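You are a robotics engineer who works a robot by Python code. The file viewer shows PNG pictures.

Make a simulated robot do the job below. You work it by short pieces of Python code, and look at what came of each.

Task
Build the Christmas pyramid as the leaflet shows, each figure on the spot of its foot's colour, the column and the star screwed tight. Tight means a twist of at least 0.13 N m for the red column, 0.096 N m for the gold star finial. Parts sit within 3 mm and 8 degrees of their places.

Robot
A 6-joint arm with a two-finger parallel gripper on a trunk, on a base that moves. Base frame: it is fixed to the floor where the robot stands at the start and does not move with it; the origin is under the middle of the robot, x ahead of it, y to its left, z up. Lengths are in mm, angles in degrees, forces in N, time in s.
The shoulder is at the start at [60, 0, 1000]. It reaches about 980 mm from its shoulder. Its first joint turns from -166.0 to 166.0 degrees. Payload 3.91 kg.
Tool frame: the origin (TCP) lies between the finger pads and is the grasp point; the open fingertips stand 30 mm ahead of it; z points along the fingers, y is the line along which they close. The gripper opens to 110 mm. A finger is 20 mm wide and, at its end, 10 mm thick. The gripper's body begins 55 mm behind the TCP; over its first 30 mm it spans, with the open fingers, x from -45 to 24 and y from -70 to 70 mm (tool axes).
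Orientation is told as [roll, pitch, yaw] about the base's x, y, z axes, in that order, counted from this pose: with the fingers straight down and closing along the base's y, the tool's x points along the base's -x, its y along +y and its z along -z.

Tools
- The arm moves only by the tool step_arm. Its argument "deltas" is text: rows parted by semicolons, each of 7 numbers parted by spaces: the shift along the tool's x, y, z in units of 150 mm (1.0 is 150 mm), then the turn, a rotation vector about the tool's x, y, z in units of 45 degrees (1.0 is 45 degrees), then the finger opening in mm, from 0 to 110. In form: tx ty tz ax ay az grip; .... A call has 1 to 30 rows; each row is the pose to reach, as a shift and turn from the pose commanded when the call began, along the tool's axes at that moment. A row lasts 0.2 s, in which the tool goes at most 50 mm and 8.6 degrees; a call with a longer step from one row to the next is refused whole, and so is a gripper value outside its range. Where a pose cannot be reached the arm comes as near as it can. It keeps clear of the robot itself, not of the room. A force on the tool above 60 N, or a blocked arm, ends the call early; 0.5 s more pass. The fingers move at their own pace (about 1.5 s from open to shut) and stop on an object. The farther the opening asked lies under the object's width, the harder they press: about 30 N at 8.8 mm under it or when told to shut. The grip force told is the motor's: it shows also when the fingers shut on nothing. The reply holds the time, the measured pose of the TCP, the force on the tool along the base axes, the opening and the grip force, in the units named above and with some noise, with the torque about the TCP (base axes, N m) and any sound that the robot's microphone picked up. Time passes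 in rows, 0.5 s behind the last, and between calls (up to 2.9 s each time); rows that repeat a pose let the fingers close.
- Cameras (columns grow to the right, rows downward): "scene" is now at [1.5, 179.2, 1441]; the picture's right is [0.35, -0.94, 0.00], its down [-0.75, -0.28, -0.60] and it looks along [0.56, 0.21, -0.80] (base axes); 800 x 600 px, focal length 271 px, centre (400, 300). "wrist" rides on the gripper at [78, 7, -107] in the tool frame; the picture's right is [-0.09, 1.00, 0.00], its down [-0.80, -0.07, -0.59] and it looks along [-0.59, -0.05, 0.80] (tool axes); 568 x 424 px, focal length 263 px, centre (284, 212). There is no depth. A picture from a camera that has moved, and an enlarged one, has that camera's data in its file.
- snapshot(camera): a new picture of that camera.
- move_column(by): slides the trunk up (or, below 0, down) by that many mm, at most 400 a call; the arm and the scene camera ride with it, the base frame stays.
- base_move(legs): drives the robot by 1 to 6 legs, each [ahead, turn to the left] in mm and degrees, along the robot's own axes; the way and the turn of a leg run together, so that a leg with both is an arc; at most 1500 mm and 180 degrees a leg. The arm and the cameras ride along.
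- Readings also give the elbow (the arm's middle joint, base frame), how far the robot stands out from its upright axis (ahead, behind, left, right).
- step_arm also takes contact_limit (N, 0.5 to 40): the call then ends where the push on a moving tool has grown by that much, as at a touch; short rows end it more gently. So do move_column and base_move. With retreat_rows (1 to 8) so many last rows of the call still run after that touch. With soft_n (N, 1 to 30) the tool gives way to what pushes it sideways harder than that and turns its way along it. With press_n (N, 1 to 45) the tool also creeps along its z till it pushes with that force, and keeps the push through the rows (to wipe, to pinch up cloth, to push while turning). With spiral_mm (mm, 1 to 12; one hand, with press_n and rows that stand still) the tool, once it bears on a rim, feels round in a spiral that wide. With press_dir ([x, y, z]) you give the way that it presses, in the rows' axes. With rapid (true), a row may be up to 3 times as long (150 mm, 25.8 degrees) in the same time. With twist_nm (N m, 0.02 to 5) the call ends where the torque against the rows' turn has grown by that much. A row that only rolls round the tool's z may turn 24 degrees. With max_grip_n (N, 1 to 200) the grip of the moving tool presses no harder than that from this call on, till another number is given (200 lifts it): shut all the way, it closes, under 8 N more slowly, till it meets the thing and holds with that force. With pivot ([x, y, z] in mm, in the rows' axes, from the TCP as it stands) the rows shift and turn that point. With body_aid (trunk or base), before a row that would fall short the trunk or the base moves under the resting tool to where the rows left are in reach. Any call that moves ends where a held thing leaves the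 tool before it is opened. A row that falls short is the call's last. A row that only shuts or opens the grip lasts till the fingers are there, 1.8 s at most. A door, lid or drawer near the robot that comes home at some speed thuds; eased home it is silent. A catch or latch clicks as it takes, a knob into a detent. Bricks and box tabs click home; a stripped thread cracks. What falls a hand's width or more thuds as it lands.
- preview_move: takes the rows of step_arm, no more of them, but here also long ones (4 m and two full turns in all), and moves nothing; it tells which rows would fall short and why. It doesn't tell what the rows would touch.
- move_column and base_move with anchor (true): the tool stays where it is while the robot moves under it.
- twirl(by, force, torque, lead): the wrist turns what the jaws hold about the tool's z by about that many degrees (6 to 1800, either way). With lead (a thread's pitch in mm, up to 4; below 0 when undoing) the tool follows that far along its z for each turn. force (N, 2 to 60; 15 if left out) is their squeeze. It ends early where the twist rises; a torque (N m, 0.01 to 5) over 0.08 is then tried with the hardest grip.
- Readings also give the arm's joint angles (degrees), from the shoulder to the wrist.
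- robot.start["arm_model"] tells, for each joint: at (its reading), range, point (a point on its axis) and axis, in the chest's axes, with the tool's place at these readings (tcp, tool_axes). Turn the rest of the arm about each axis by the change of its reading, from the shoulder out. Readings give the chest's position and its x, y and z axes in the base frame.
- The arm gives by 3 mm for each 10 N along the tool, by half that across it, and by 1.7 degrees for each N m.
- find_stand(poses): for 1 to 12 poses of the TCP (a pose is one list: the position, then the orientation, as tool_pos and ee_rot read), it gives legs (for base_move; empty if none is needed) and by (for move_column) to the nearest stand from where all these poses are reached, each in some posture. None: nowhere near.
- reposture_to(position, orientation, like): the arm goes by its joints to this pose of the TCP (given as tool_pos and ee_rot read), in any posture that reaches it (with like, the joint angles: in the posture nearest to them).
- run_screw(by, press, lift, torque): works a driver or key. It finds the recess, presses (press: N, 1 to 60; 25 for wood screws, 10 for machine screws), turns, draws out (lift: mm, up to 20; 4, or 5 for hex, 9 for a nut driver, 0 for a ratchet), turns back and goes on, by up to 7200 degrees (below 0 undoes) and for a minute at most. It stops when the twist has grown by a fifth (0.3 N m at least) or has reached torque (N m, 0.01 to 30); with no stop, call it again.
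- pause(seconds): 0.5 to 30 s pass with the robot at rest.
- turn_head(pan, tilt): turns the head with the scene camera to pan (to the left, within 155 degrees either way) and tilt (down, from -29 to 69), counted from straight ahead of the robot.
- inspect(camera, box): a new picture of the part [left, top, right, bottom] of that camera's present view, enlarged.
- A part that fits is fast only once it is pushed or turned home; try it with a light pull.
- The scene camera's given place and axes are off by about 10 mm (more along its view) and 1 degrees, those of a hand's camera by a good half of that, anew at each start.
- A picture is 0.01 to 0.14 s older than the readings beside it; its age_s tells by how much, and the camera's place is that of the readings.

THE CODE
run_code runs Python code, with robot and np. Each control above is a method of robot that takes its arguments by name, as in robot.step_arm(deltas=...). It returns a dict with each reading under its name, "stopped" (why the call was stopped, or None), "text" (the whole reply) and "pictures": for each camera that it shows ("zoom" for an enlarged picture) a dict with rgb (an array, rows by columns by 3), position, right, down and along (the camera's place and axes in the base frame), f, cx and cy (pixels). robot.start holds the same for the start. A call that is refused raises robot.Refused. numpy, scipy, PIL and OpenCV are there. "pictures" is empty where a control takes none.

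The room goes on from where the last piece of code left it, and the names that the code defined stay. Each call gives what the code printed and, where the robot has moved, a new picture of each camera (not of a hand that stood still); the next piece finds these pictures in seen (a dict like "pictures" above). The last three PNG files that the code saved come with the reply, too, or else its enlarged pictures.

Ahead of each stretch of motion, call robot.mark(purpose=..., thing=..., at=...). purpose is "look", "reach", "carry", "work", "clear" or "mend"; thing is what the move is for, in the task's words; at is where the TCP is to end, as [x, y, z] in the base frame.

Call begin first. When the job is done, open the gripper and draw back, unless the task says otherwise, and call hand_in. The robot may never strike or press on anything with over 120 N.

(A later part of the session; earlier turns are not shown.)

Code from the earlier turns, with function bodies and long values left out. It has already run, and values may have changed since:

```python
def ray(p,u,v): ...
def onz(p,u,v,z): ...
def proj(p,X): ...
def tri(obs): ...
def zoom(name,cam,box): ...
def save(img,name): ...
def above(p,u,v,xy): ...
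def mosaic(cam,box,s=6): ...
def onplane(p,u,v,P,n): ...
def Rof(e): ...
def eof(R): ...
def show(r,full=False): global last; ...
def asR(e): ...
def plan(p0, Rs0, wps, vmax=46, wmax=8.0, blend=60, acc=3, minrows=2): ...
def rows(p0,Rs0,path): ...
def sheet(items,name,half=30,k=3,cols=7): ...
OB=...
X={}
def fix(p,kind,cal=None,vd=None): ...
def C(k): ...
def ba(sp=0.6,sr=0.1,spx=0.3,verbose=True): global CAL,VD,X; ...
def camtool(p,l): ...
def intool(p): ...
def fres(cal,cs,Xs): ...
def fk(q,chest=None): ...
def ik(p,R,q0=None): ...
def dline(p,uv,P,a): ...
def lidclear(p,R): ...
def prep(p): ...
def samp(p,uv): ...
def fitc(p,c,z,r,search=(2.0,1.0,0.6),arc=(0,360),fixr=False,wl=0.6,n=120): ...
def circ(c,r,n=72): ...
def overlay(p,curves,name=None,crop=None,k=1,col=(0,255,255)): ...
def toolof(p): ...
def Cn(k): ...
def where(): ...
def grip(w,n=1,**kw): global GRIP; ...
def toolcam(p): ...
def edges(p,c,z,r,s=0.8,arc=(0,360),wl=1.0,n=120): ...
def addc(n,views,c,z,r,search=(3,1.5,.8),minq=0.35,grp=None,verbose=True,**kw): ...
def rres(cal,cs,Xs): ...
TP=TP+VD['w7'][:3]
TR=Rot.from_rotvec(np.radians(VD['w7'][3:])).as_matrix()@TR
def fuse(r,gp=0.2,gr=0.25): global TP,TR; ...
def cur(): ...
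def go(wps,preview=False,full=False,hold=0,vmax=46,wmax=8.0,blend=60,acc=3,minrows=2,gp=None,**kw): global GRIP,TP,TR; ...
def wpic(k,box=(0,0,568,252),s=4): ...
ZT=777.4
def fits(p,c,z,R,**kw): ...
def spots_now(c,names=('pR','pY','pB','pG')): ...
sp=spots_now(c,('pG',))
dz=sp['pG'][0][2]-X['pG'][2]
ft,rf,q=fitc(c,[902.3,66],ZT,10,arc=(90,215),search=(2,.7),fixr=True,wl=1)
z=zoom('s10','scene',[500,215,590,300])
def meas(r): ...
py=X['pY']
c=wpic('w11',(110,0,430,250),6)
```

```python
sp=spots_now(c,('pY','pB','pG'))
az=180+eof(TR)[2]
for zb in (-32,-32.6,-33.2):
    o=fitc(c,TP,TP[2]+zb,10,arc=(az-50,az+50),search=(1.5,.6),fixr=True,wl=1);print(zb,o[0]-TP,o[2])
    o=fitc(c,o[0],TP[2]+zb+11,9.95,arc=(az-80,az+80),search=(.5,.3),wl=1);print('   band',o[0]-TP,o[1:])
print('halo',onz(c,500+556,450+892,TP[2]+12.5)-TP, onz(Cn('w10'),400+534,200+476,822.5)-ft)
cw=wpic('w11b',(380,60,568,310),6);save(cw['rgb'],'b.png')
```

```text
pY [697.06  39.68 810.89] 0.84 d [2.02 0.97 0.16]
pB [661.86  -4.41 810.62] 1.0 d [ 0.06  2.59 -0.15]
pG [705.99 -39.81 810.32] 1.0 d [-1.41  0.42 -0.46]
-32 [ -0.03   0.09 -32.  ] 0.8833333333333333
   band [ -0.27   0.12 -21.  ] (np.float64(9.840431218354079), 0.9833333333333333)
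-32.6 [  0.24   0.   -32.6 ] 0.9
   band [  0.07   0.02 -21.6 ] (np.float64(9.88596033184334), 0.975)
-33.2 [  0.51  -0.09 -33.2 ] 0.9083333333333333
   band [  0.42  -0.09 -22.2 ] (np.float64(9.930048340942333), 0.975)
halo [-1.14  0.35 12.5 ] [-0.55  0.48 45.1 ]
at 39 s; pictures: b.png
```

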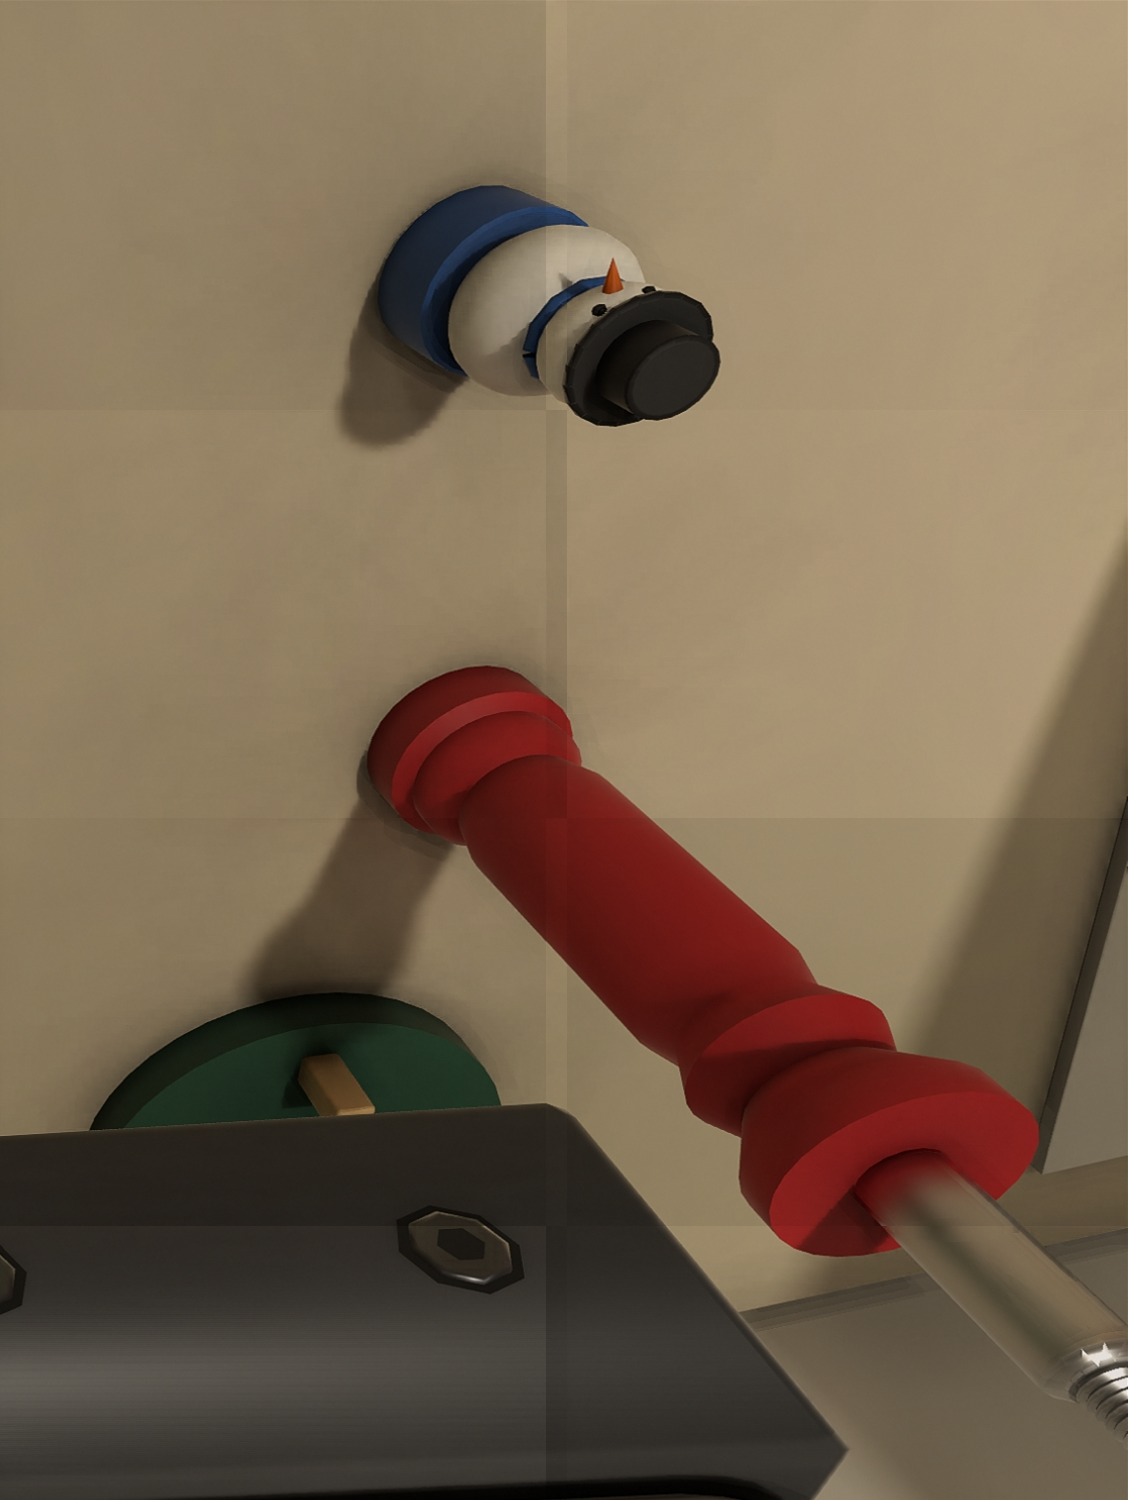

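```python
def setdown(t,yaw,z1,z2,lim=10,full=False):
    return go([([t[0],t[1],z1],yaw),([t[0],t[1],z2],yaw)],vmax=5,blend=3,acc=2,contact_limit=lim,full=full)
t=sp['pY'][0]-[0.25,0,0]
r=setdown(t,-15,864,839.5)
c=wpic('w12',(130,60,390,250),4);save(c['rgb'],'a.png')
```

```text
t 42.2 pos [696.4, 40.4, 844.1] rot [0.0, -0.2, -15.3] F [0.1, 0.5, 2.2] T [-0.01, 0.05, 0.01] w 19.4 gf 30.2 stopped stopped in row 10: the force on the tool changed by as much as was asked; the commanded pose now lies on the row's line, as far along as the tool got
   stopped at [696.81  39.68 843.38] measured [697.44  39.53 843.38]
at 42 s; pictures: scene, wrist, a.png
```

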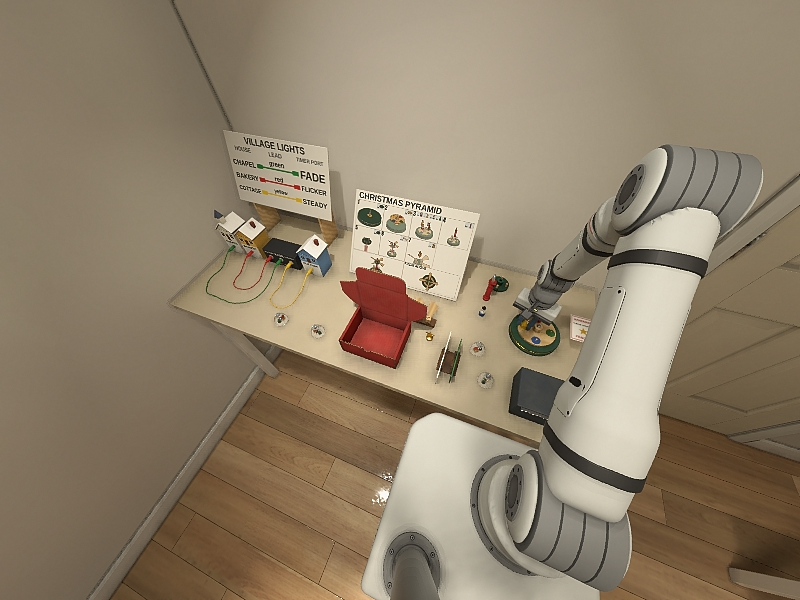

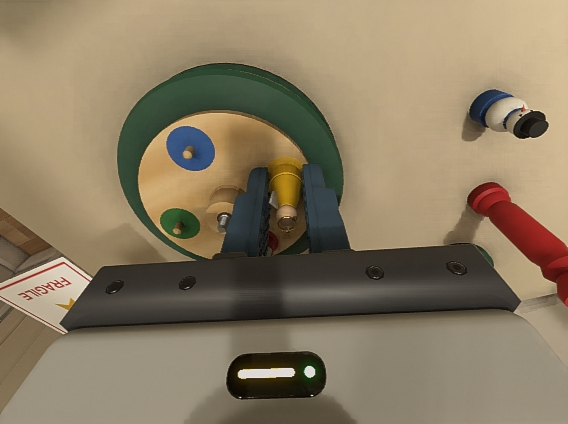

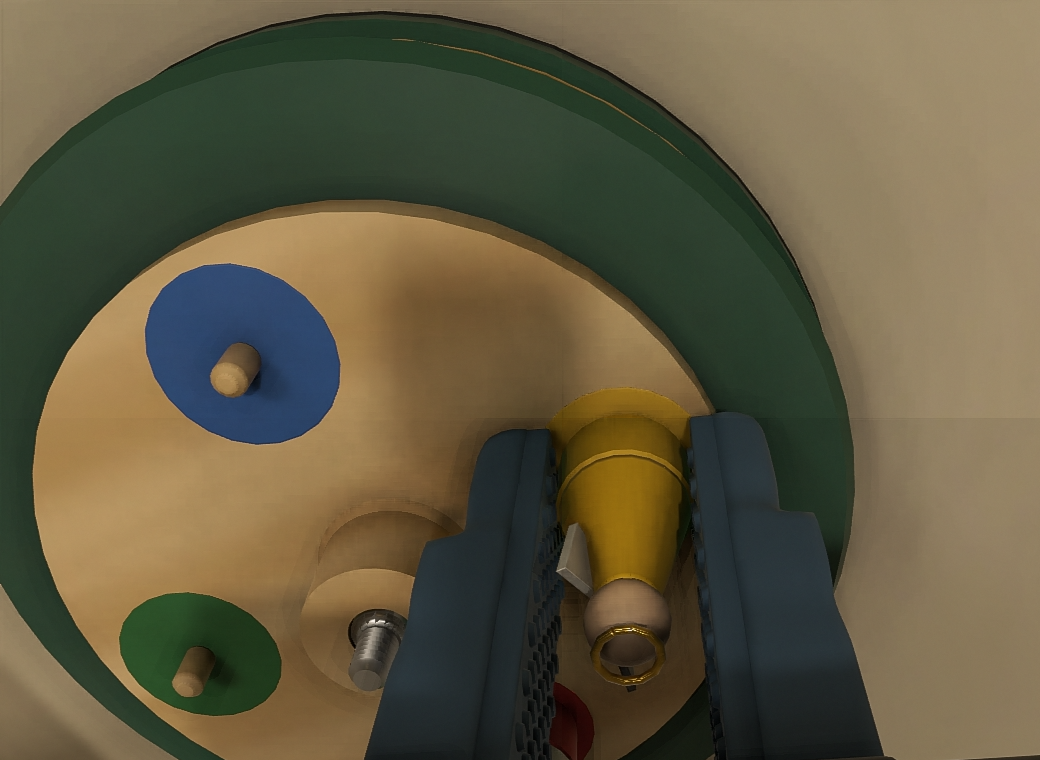

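```python
cw=Cn('w11b')
sf,_,q=fitc(cw,onz(cw,470,280,ZT),ZT,10,arc=(170,310),search=(3,1.5,.6),fixr=True,wl=1);print('snow foot',sf,q)
OB['hat']['w11b']=(672,375);OB['hat']['w1']=(705,594.5)
print('hat',tri([(cw,672,375),(C('w1'),705,594)]), 'over foot',above(cw,672,375,sf))
for zz in (808,809,810):
    n=onz(cw,613,257,zz)-sf;print('nose',n,np.degrees(np.arctan2(n[1],n[0])),np.hypot(*n[:2]))
cf,rc,q=fitc(cw,onz(cw,468,758,ZT),ZT,13,arc=(150,300),search=(3,1.5,.6),wl=1);print('col foot',cf,rc,q)
ct=above(cw,905,1172,cf);print('cap top',ct,fitc(cw,cf,ct[2],13,search=(2,1,.5),wl=1))
print('shoulder',above(cw,1090,1365,cf))
c12=wpic('w12b',(430,70,568,320),4)
print('cap top s7',above(C('s7'),137,118,cf),above(C('s7'),152,79,cf),X['colp'])
def clearance(tcp,yaw,obst,r):
    R=asR(yaw);d=R.T@(np.r_[obst[:2],0]-np.r_[tcp[:2],0]);x,y=d[:2]
    def box(x0,x1,y0,y1): return np.hypot(max(x0-x,0,x-x1),max(y0-y,0,y-y1))-r
    return round(box(-24,24,-70,70),1),round(box(-45,-24,-25,25),1),round(box(-45,24,-70,70),1),round(box(55,100,-12,26),1)
for yaw in (-45,-35,-25,-15,-5,5,15,45,90,135):print(yaw,clearance(sf,yaw,cf,13),clearance(sf,yaw,cf,4.6))
```

```text
snow foot [710.86 169.75 777.4 ] 0.875
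hat (array([700.72, 157.75, 838.24]), [0.09, 0.09]) over foot [710.72 169.86 819.47]
nose [-9.68 -0.31 30.6 ] -178.1723114752994 9.687740955393279
nose [-10.13  -0.91  31.6 ] -174.87994569497127 10.17213267548592
nose [-10.58  -1.51  32.6 ] -171.8957186827262 10.687006829704394
col foot [789.82 177.43 777.4 ] 12.855249575302913 0.9666666666666667
cap top [789.55 177.82 863.83] (array([790.46, 177.65, 863.83]), np.float64(12.86928632275149), 0.8666666666666667)
shoulder [790.03 177.12 888.99]
cap top s7 [789.71 172.84 862.38] [789.72 173.1  894.53] [780.53 173.58 903.82]
-45 (np.float64(13.4), np.float64(23.7), np.float64(-7.6), np.float64(98.1)) (np.float64(21.8), np.float64(32.1), np.float64(0.8), np.float64(106.5))
-35 (np.float64(23.3), np.float64(17.7), np.float64(2.3), np.float64(105.1)) (np.float64(31.7), np.float64(26.1), np.float64(10.7), np.float64(113.5))
-25 (np.float64(31.3), np.float64(14.9), np.float64(10.3), np.float64(111.2)) (np.float64(39.7), np.float64(23.3), np.float64(18.7), np.float64(119.6))
-15 (np.float64(37.3), np.float64(16.4), np.float64(16.3), np.float64(116.3)) (np.float64(45.7), np.float64(24.8), np.float64(24.7), np.float64(124.7))
-5 (np.float64(41.0), np.float64(20.0), np.float64(20.0), np.float64(120.0)) (np.float64(49.4), np.float64(28.4), np.float64(28.4), np.float64(128.4))
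5 (np.float64(42.3), np.float64(21.3), np.float64(21.3), np.float64(121.3)) (np.float64(50.7), np.float64(29.7), np.float64(29.7), np.float64(129.7))
15 (np.float64(41.3), np.float64(20.3), np.float64(20.3), np.float64(120.3)) (np.float64(49.7), np.float64(28.7), np.float64(28.7), np.float64(128.7))
45 (np.float64(24.3), np.float64(17.2), np.float64(3.3), np.float64(109.4)) (np.float64(32.7), np.float64(25.6), np.float64(11.7), np.float64(117.8))
90 (np.float64(-4.0), np.float64(43.4), np.float64(-4.0), np.float64(78.7)) (np.float64(4.4), np.float64(51.8), np.float64(4.4), np.float64(87.1))
135 (np.float64(13.4), np.float64(69.8), np.float64(13.4), np.float64(36.5)) (np.float64(21.8), np.float64(78.2), np.float64(21.8), np.float64(44.9))
at 42 s; pictures: 278_zoom.png, 279_zoom.png, 280_zoom.png
```

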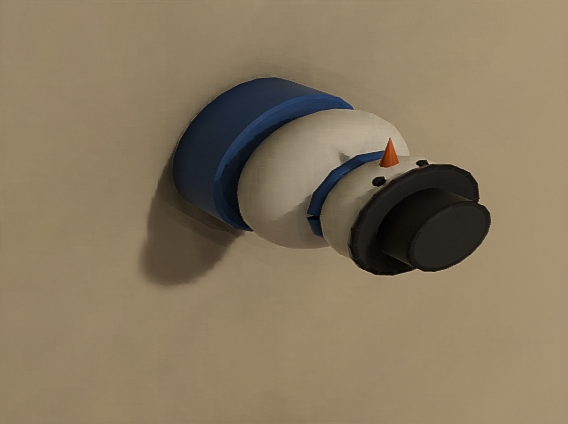

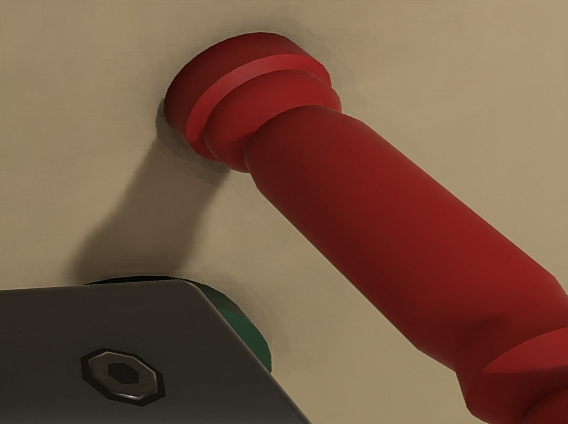

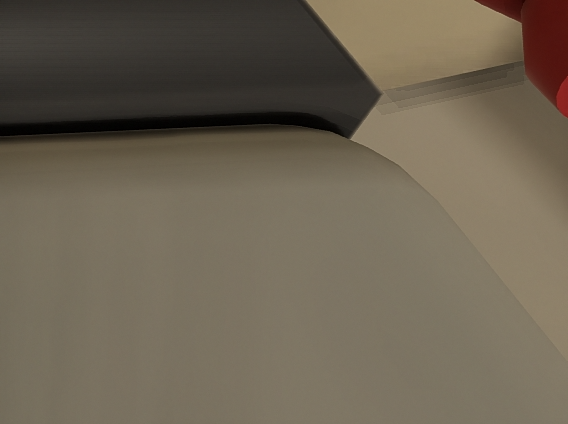

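```python
robot.mark(purpose='clear',thing='angel figure',at=[696.8,39.7,900])
grip(26)
robot.mark(purpose='reach',thing='snowman figure',at=[710.6,169,810])
r=go([([TP[0],TP[1],908],-15,26),([710.5,169,900],-8,34),([710.5,169,860],-8,36)],blend=[14,25],vmax=38,gp=0.15)
c=wpic('w13',(0,0,568,252),4);save(c['rgb'][300:,600:1700],'a.png')
```

```text
t 42.9 pos [696.5, 40.5, 843.7] rot [-0.1, -0.1, -15.3] F [0.1, 0.3, 1.0] T [-0.02, 0.0, 0.0] w 26.4 gf 0.1 stopped None
t 45.3 pos [711.6, 170.5, 859.4] rot [0.0, -0.2, -8.1] F [-0.3, -0.2, 0.6] T [0.04, -0.02, 0.0] w 36.2 gf 0.1 stopped None
   track [710.82 169.16 859.83] [-0.01 -0.05 -7.99] innov [ 2.15  1.1  -1.12] [-0.06 -0.18  0.02]
at 45 s; pictures: scene, wrist, a.png
```

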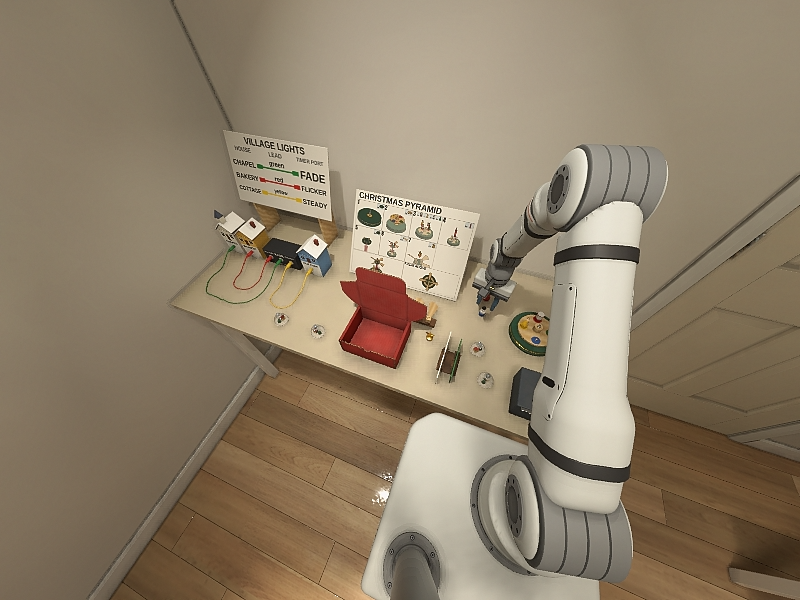

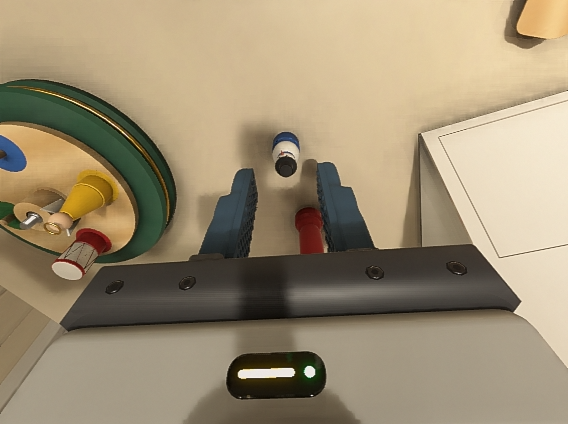

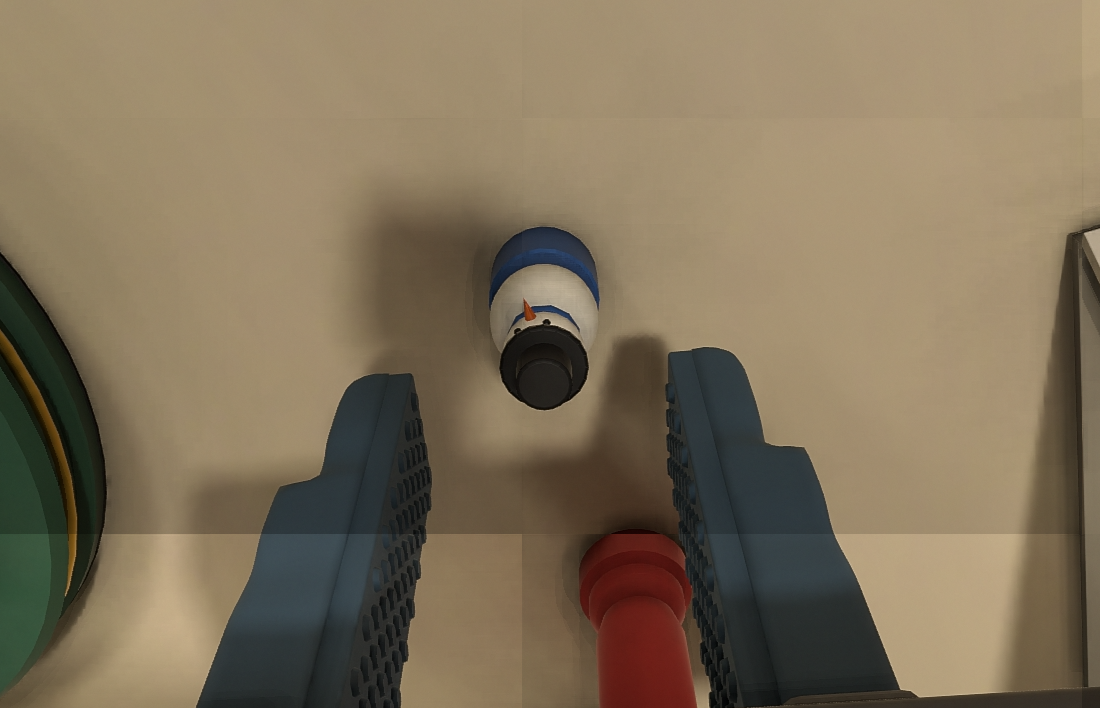

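```python
az=180+eof(TR)[2]
ft,rf,q=fitc(c,TP,ZT,10,arc=(az-60,az+60),search=(2,.7),fixr=True,wl=1);print(ft,q)
print('hat',above(c,1144,684,ft))
for zz in (808,809,810):
    n=onz(c,1124.5,599,zz)-ft;print('nose',n,np.degrees(np.arctan2(n[1],n[0])),np.hypot(*n[:2]))
cf2,rc,q=fitc(c,cf,ZT,12.9,arc=(az-60,az+40),search=(4,2,.7),fixr=True,wl=1);print('col',cf2,q)
assert np.linalg.norm(ft[:2]-TP[:2])<3 and clearance(ft,-8,cf2,13)[2]>12
r=go([([ft[0],ft[1],810],-8,32)],vmax=14)
r=grip(8)
robot.mark(purpose='carry',thing='snowman figure',at=[661.9,-4.4,843.5])
r=go([([706,166,885],-8),([655,70,886],-5),([661.9,-4.4,880],-3)],blend=[35,30],vmax=38,gp=0.15)
c=wpic('w14',(130,0,440,250),6);save(c['rgb'][450:,400:1500],'a.png')
```

```text
[709.87 169.34 777.4 ] 1.0
hat [709.87 169.34 819.72]
nose [-9.53 -1.03 30.6 ] -173.83888663179792 9.585803597652532
nose [-9.94 -0.91 31.6 ] -174.74448137104335 9.982858371910716
nose [-10.35  -0.8   32.6 ] -175.58060345046133 10.38221593980707
col [787.76 178.87 777.4 ] 0.2833333333333333
t 46.8 pos [710.0, 169.4, 811.2] rot [-0.1, -0.1, -8.1] F [-0.2, 0.7, -0.3] T [-0.01, 0.01, 0.0] w 32.8 gf 0.1 stopped None
   track [709.87 169.34 810.  ] [-0.02 -0.02 -8.01] innov [0.88 0.31 0.37] [-0.11 -0.09 -0.06]
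t 47.6 pos [708.8, 168.9, 810.9] rot [-0.1, -0.1, -8.1] F [0.1, -0.4, 0.2] T [-0.03, -0.03, 0.01] w 18.2 gf 30.3 stopped None
t 49.8 pos [662.4, -6.0, 880.2] rot [0.2, -0.2, -3.3] F [0.5, -0.5, -0.4] T [0.01, 0.0, 0.02] w 18.2 gf 29.9 stopped None
   track [662.07  -4.66 880.05] [ 0.01 -0.03 -3.04] innov [ 1.12 -1.7   0.34] [ 0.03 -0.13 -0.17]
at 50 s; pictures: scene, wrist, a.png
```

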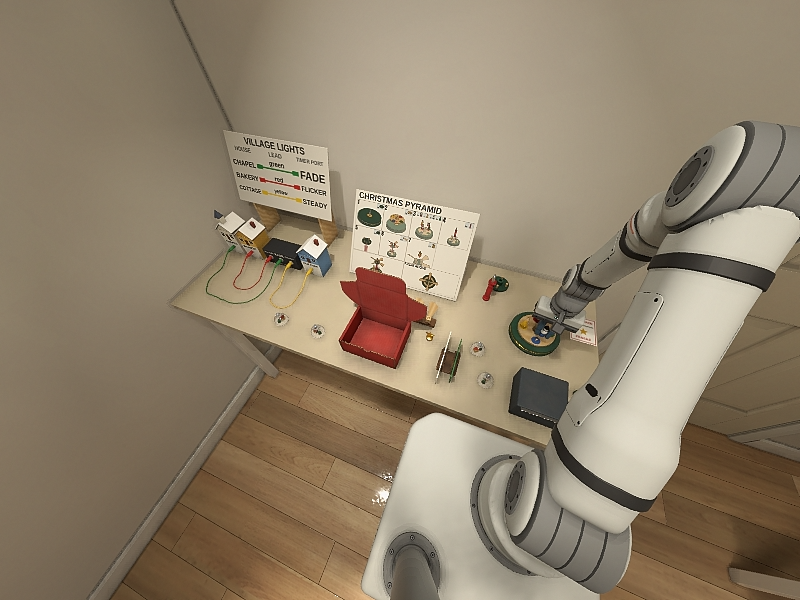

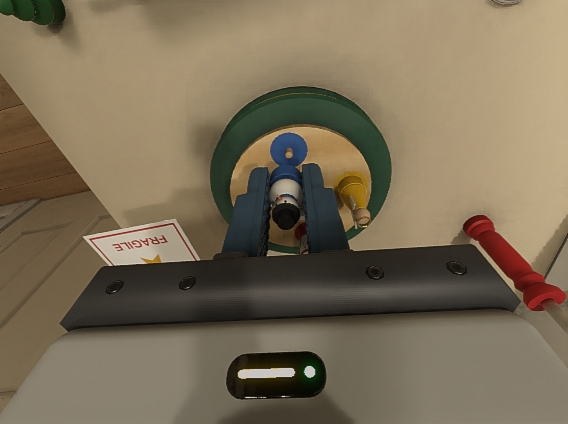

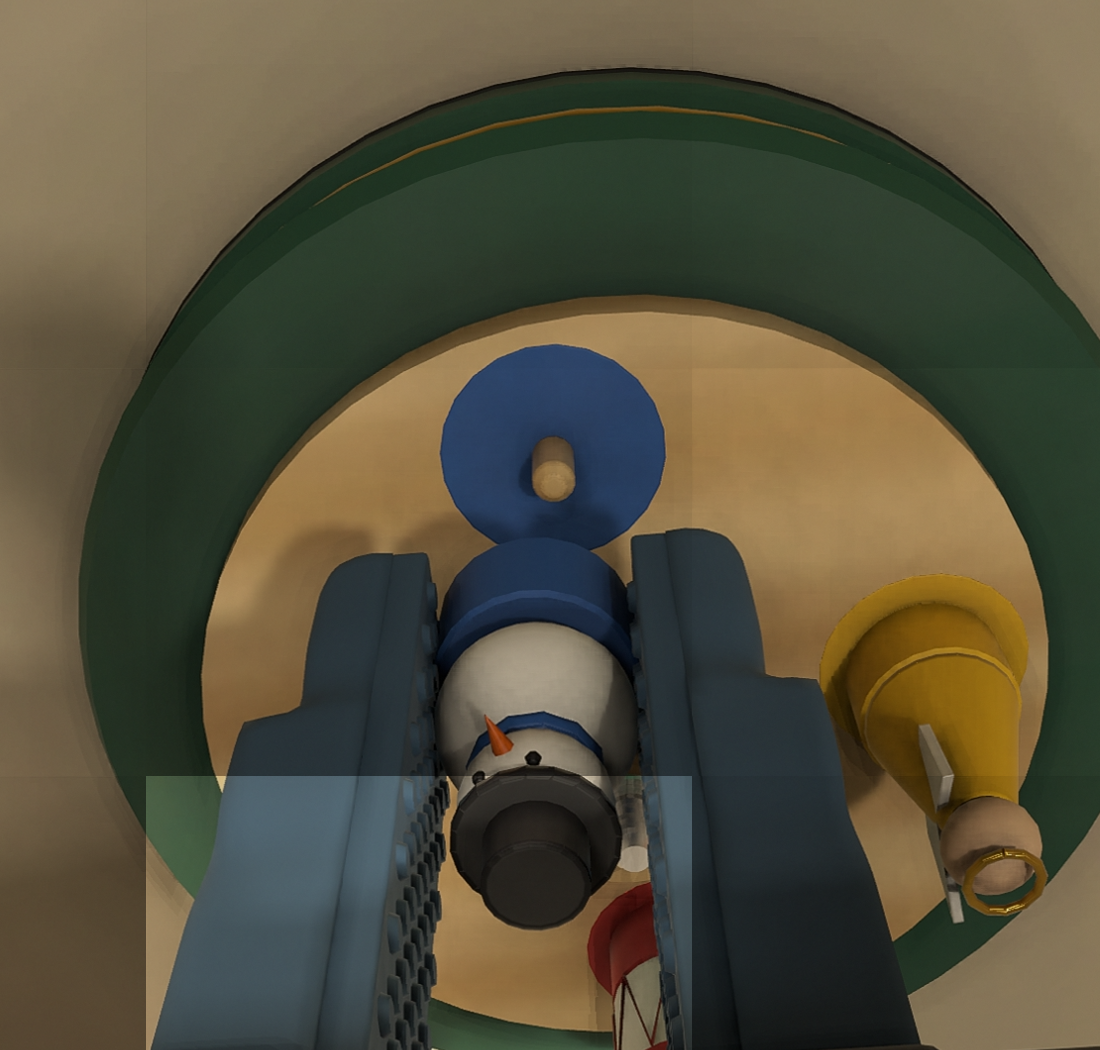

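```python
def held_foot(c,zb=-32.6,r=10):
    az=180+eof(TR)[2]
    o=fitc(c,TP,TP[2]+zb,r,arc=(az-45,az+45),search=(1.8,.6),fixr=True,wl=1);print('foot',o[0]-TP,o[2]);return o[0]-TP
X['pB']=np.array([661.9,-4.4,810.77])
sp=spots_now(c,('pB',));off=held_foot(c)
print('hat',onz(c,400+536,450+881,TP[2]+9.7)-TP)
n=onz(c,400+486,450+714,TP[2]-1)-TP-off;print('nose',np.degrees(np.arctan2(n[1],n[0])))
t=sp['pB'][0]-off;print(t)
assert sp['pB'][1]>0.75 and np.hypot(*off[:2])<1.8
r=setdown(t,-3,864,839.5)
c=wpic('w15',(0,0,568,252),4);save(c['rgb'][:,:1700],'a.png')
```

```text
pB [660.87  -2.49 810.15] 0.93 d [-1.03  1.91 -0.62]
foot [  0.99   0.03 -32.6 ] 0.9833333333333333
hat [-0.04 -0.    9.7 ]
nose -164.5329989619438
[659.88  -2.53 842.75]
t 52.1 pos [658.1, -2.1, 851.9] rot [0.2, -0.2, -3.4] F [-0.2, 0.9, 2.8] T [0.03, -0.05, 0.03] w 18.2 gf 29.5 stopped stopped in row 9: the force on the tool changed by as much as was asked; the commanded pose now lies on the row's line, as far along as the tool got
   stopped at [659.88  -2.53 852.16] measured [659.48  -2.72 852.16]
at 52 s; pictures: scene, wrist, a.png
```

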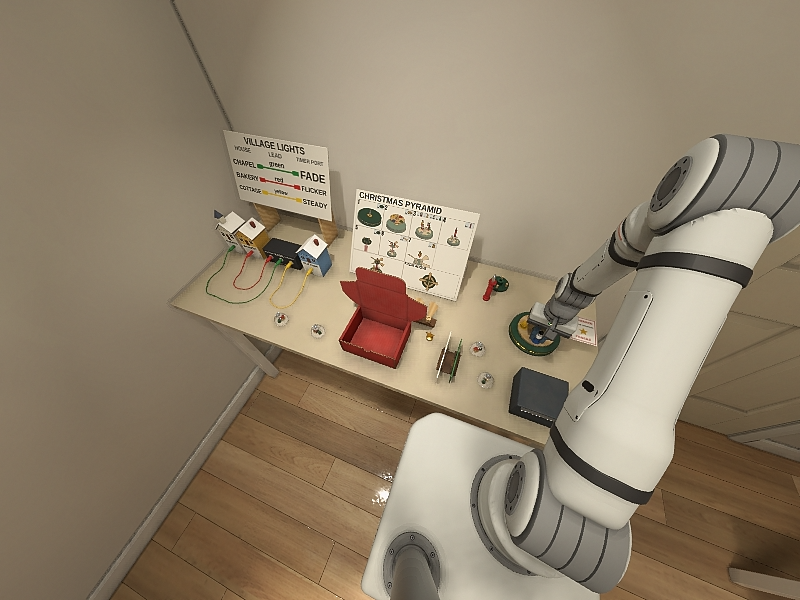

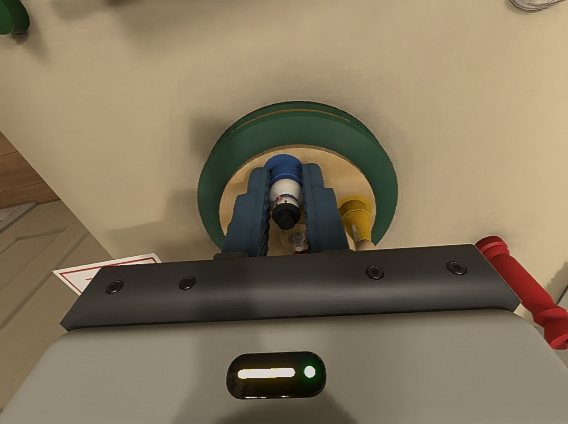

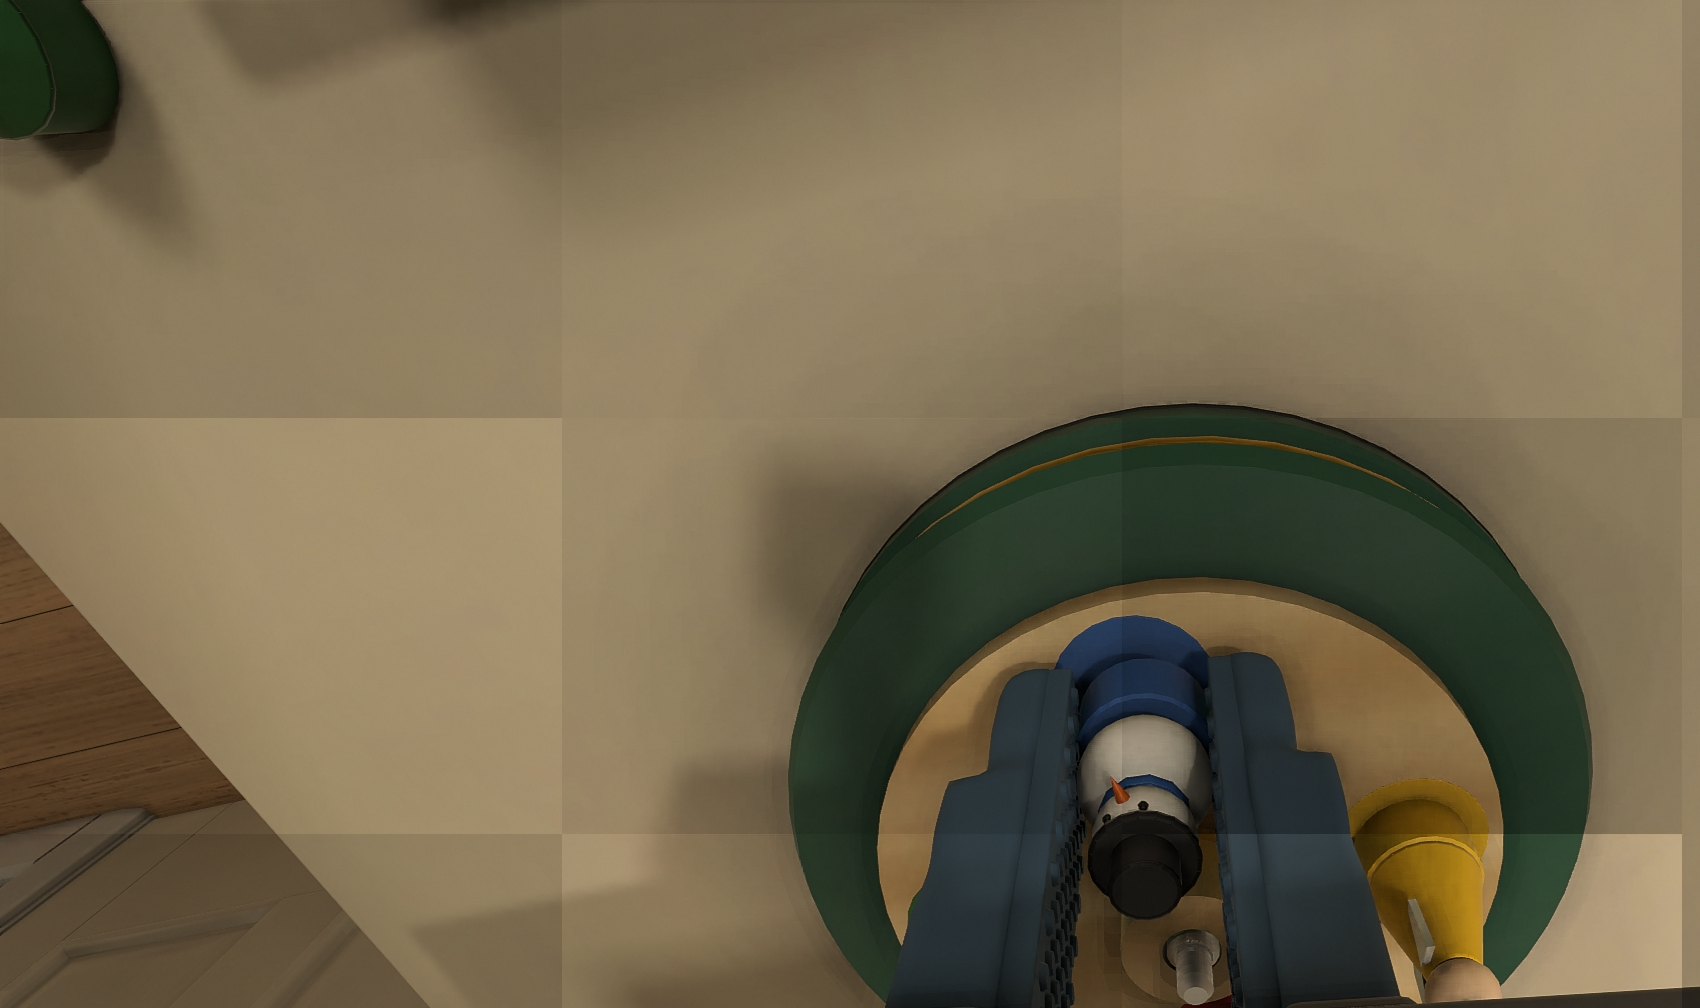

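```python
c=wpic('w15b',(235,130,335,240),6)
az=180+eof(TR)[2]
a,_,q=fitc(c,[661,-3.5],810.77,13.39,arc=(az-65,az+55),fixr=True,search=(2,1,.5),wl=0.2);print('spot',a,q)
off=held_foot(c);print('foot',TP+off,'hat',onz(c,(1146/4-235)*6,(888/4-130)*6,TP[2]+9.7)-TP)
for k in ('w14','w15'):
    cc=Cn(k);print(k,'rim',fitc(cc,[701,0],810.77,55.75,arc=(az-100,az+70),search=(2,1,.5),fixr=True),'base',fitc(cc,[701.6,-.5],804.6,72.5,arc=(az-50,az+50),search=(1.5,.6),fixr=True,wl=2))
    print('  yellow',fitc(cc,[698,40],810.77,13.39,arc=(az-80,az+30),fixr=True,search=(2,1,.5),wl=0.2))
print('pin',onz(Cn('w15'),1196,990,837.1),onz(Cn('w14'),400+634,450+857,837.1))
overlay(c,[circ(a,13.39),circ(TP+off,10)],'a.png',k=2)
```

```text
spot [661.24  -4.29 810.77] 1.0
foot [  0.97  -0.01 -32.6 ] 1.0
foot [660.85  -2.54 819.56] hat [0.1  0.22 9.7 ]
w14 rim (array([700.29,   1.6 , 810.77]), 55.75, 0.975) base (array([700.6 ,   0.43, 804.6 ]), 72.5, 0.375)
  yellow (array([696.08,  41.19, 810.77]), 13.39, 1.0)
w15 rim (array([700.91,  -0.2 , 810.77]), 55.75, 0.9666666666666667) base (array([700.87,   0.03, 804.6 ]), 72.5, 0.9083333333333333)
  yellow (array([696.67,  39.34, 810.77]), 13.39, 1.0)
pin [701.32   0.16 837.1 ] [701.49   1.75 837.1 ]
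at 52 s; pictures: a.png
```

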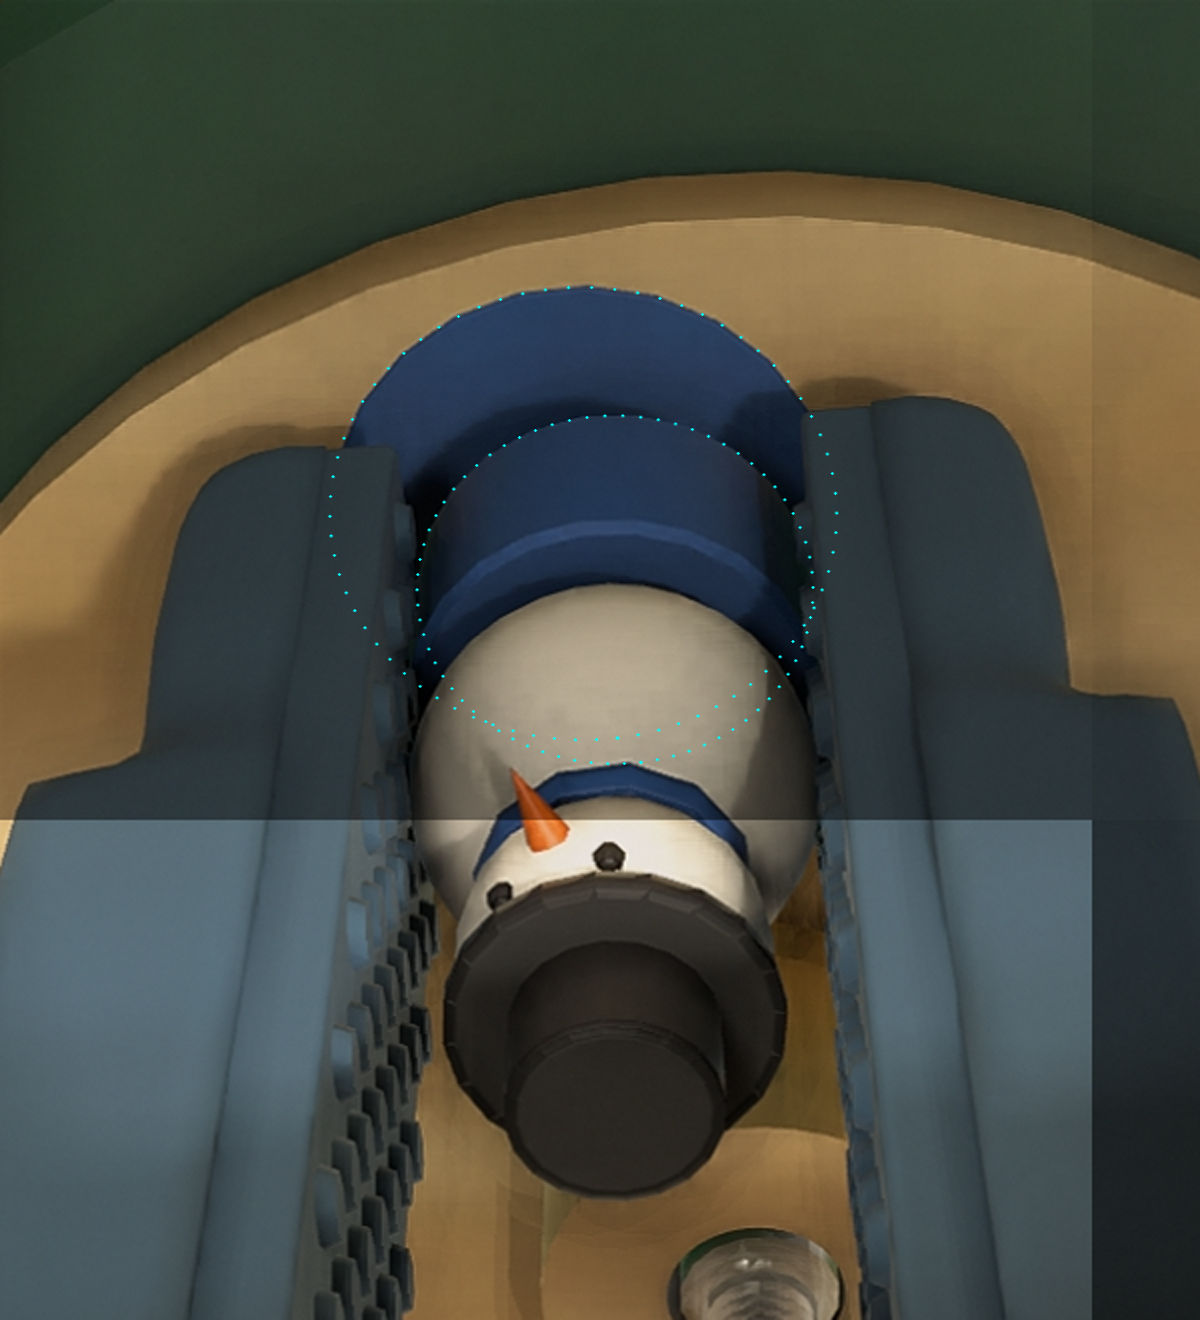

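```python
t=a-off
robot.mark(purpose='mend',thing='snowman figure',at=[t[0],t[1],843.5])
r=go([([TP[0],TP[1],854.6],-3),([t[0],t[1],854.6],-3),([t[0],t[1],839.5],-3)],vmax=2.5,blend=0.8,acc=1,contact_limit=10)
c=wpic('w16',(225,130,385,255),6);save(c['rgb'],'a.png')
```

```text
t 54.1 pos [658.9, -3.5, 843.0] rot [0.1, -0.3, -3.4] F [-1.1, -0.5, 9.3] T [0.01, -0.04, -0.03] w 18.2 gf 30.6 stopped None
   track [660.27  -4.27 839.5 ] [ 0.02 -0.05 -3.03] innov [0.08 0.95 3.09] [ 0.07 -0.21 -0.11]
at 54 s; pictures: scene, wrist, a.png
```

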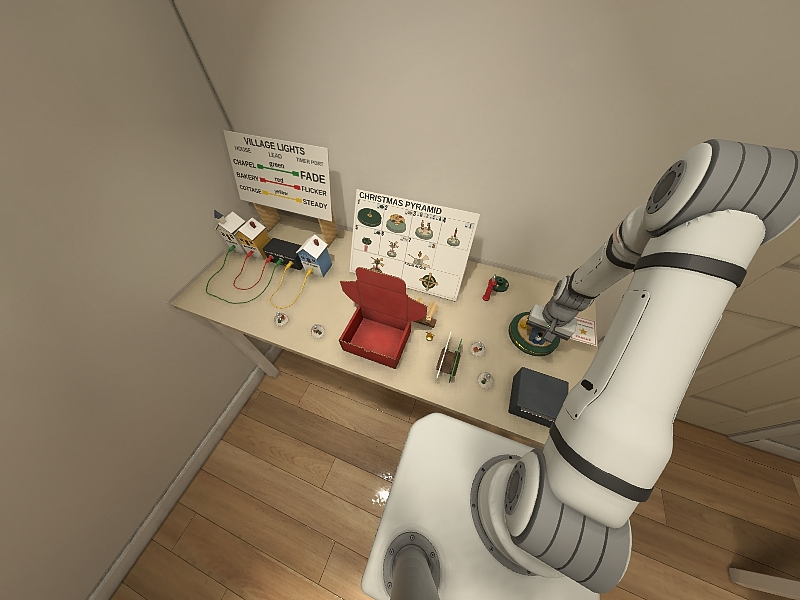

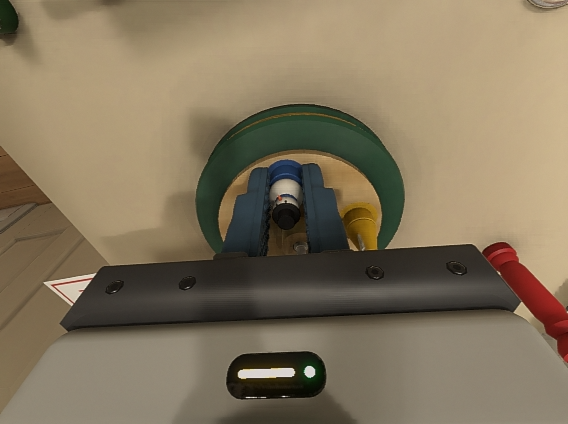

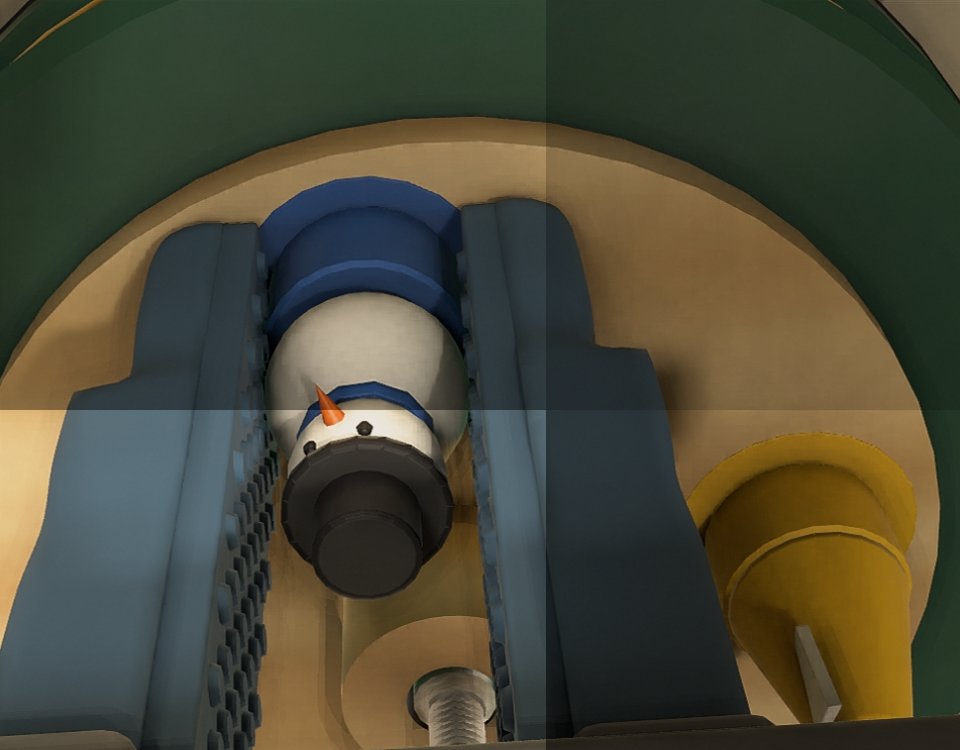

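```python
e1=onz(c,310,447,TP[2]+1);e2=onz(c,364,428,TP[2]+1);d=e2-e1;print('eyes normal',np.degrees(np.arctan2(d[1],d[0]))+90)
n1=onz(c,333,415,TP[2]-1);n2=onz(c,316,384,TP[2]-1);d=n2-n1;print('nose',np.degrees(np.arctan2(d[1],d[0]))%360)
print('outward',np.degrees(np.arctan2(-4.29+0.2,661.24-700.9))%360)
print('box BR',tri([(C('s0'),900+1055,300+757),(C('s1'),600+1070,450+765),(C('w0'),376,508),(C('w1'),233,251)]))
print('box BL',tri([(C('s0'),900+776,300+702),(C('s1'),600+793,450+676),(C('w1'),514,228)]))
print('box FR',tri([(C('s0'),900+1079,300+966),(C('w0'),354,244)]))
print('tree',X['tip'])
c5=C('w5');print(fitc(c5,X['tip'],ZT,10,arc=(-20,120),search=(3,1.5,.6),fixr=True,wl=1))
```

```text
eyes normal 195.09398822079112
nose 196.1023871941866
outward 185.8879036263918
box BR (array([543.53, -90.37, 851.  ]), [0.09, 0.71, 0.47, 0.43])
box BL (array([535.2 ,  25.12, 849.21]), [0.58, 0.87, 1.17])
box FR (array([437.19, -98.57, 852.  ]), [0.65, 0.65])
tree [ 557.04 -142.88  823.63]
(array([ 557.09, -143.82,  777.4 ]), 10, 0.8583333333333333)
at 54 s; pictures: none, as the robot has not moved
```

```python
robot.mark(purpose='carry',thing='snowman figure',at=[660.3,-4.1,842.5])
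r=go([([TP[0],TP[1]+0.17,842.5],-12.5)],wmax=6,acc=1)
robot.mark(purpose='clear',thing='snowman figure',at=[660.3,-4.1,900])
grip(27)
robot.mark(purpose='reach',thing='tree figure',at=[557,-143.5,810])
r=go([([TP[0],TP[1],905],-12.5,27),([557,-143.5,900],-35,34),([557,-143.5,864],-35,34)],blend=[14,20],vmax=38,gp=0.15)
c=wpic('w17',(130,0,440,250),6);save(c['rgb'][450:,400:1700],'a.png')
```

```text
t 54.9 pos [659.1, -3.1, 843.1] rot [-0.1, -0.1, -12.6] F [-0.6, -0.3, 1.2] T [-0.03, -0.06, 0.01] w 18.2 gf 30.3 stopped None
   track [660.27  -4.1  842.5 ] [ -0.    -0.01 -12.5 ] innov [0.72 1.21 0.88] [-0.03 -0.03 -0.  ]
t 55.8 pos [659.2, -3.0, 842.9] rot [-0.1, -0.1, -12.7] F [0.2, 0.1, 1.1] T [-0.03, -0.04, 0.01] w 27.2 gf 0.1 stopped None
t 58.1 pos [555.7, -141.9, 865.0] rot [0.1, 0.2, -35.2] F [-0.6, 0.3, 0.0] T [0.0, -0.01, -0.01] w 33.3 gf 0.0 stopped None
   track [ 556.96 -143.2   864.04] [  0.02   0.06 -35.04] innov [-0.26  2.03  0.28] [ 0.21  0.14 -0.17]
at 58 s; pictures: scene, wrist, a.png
```

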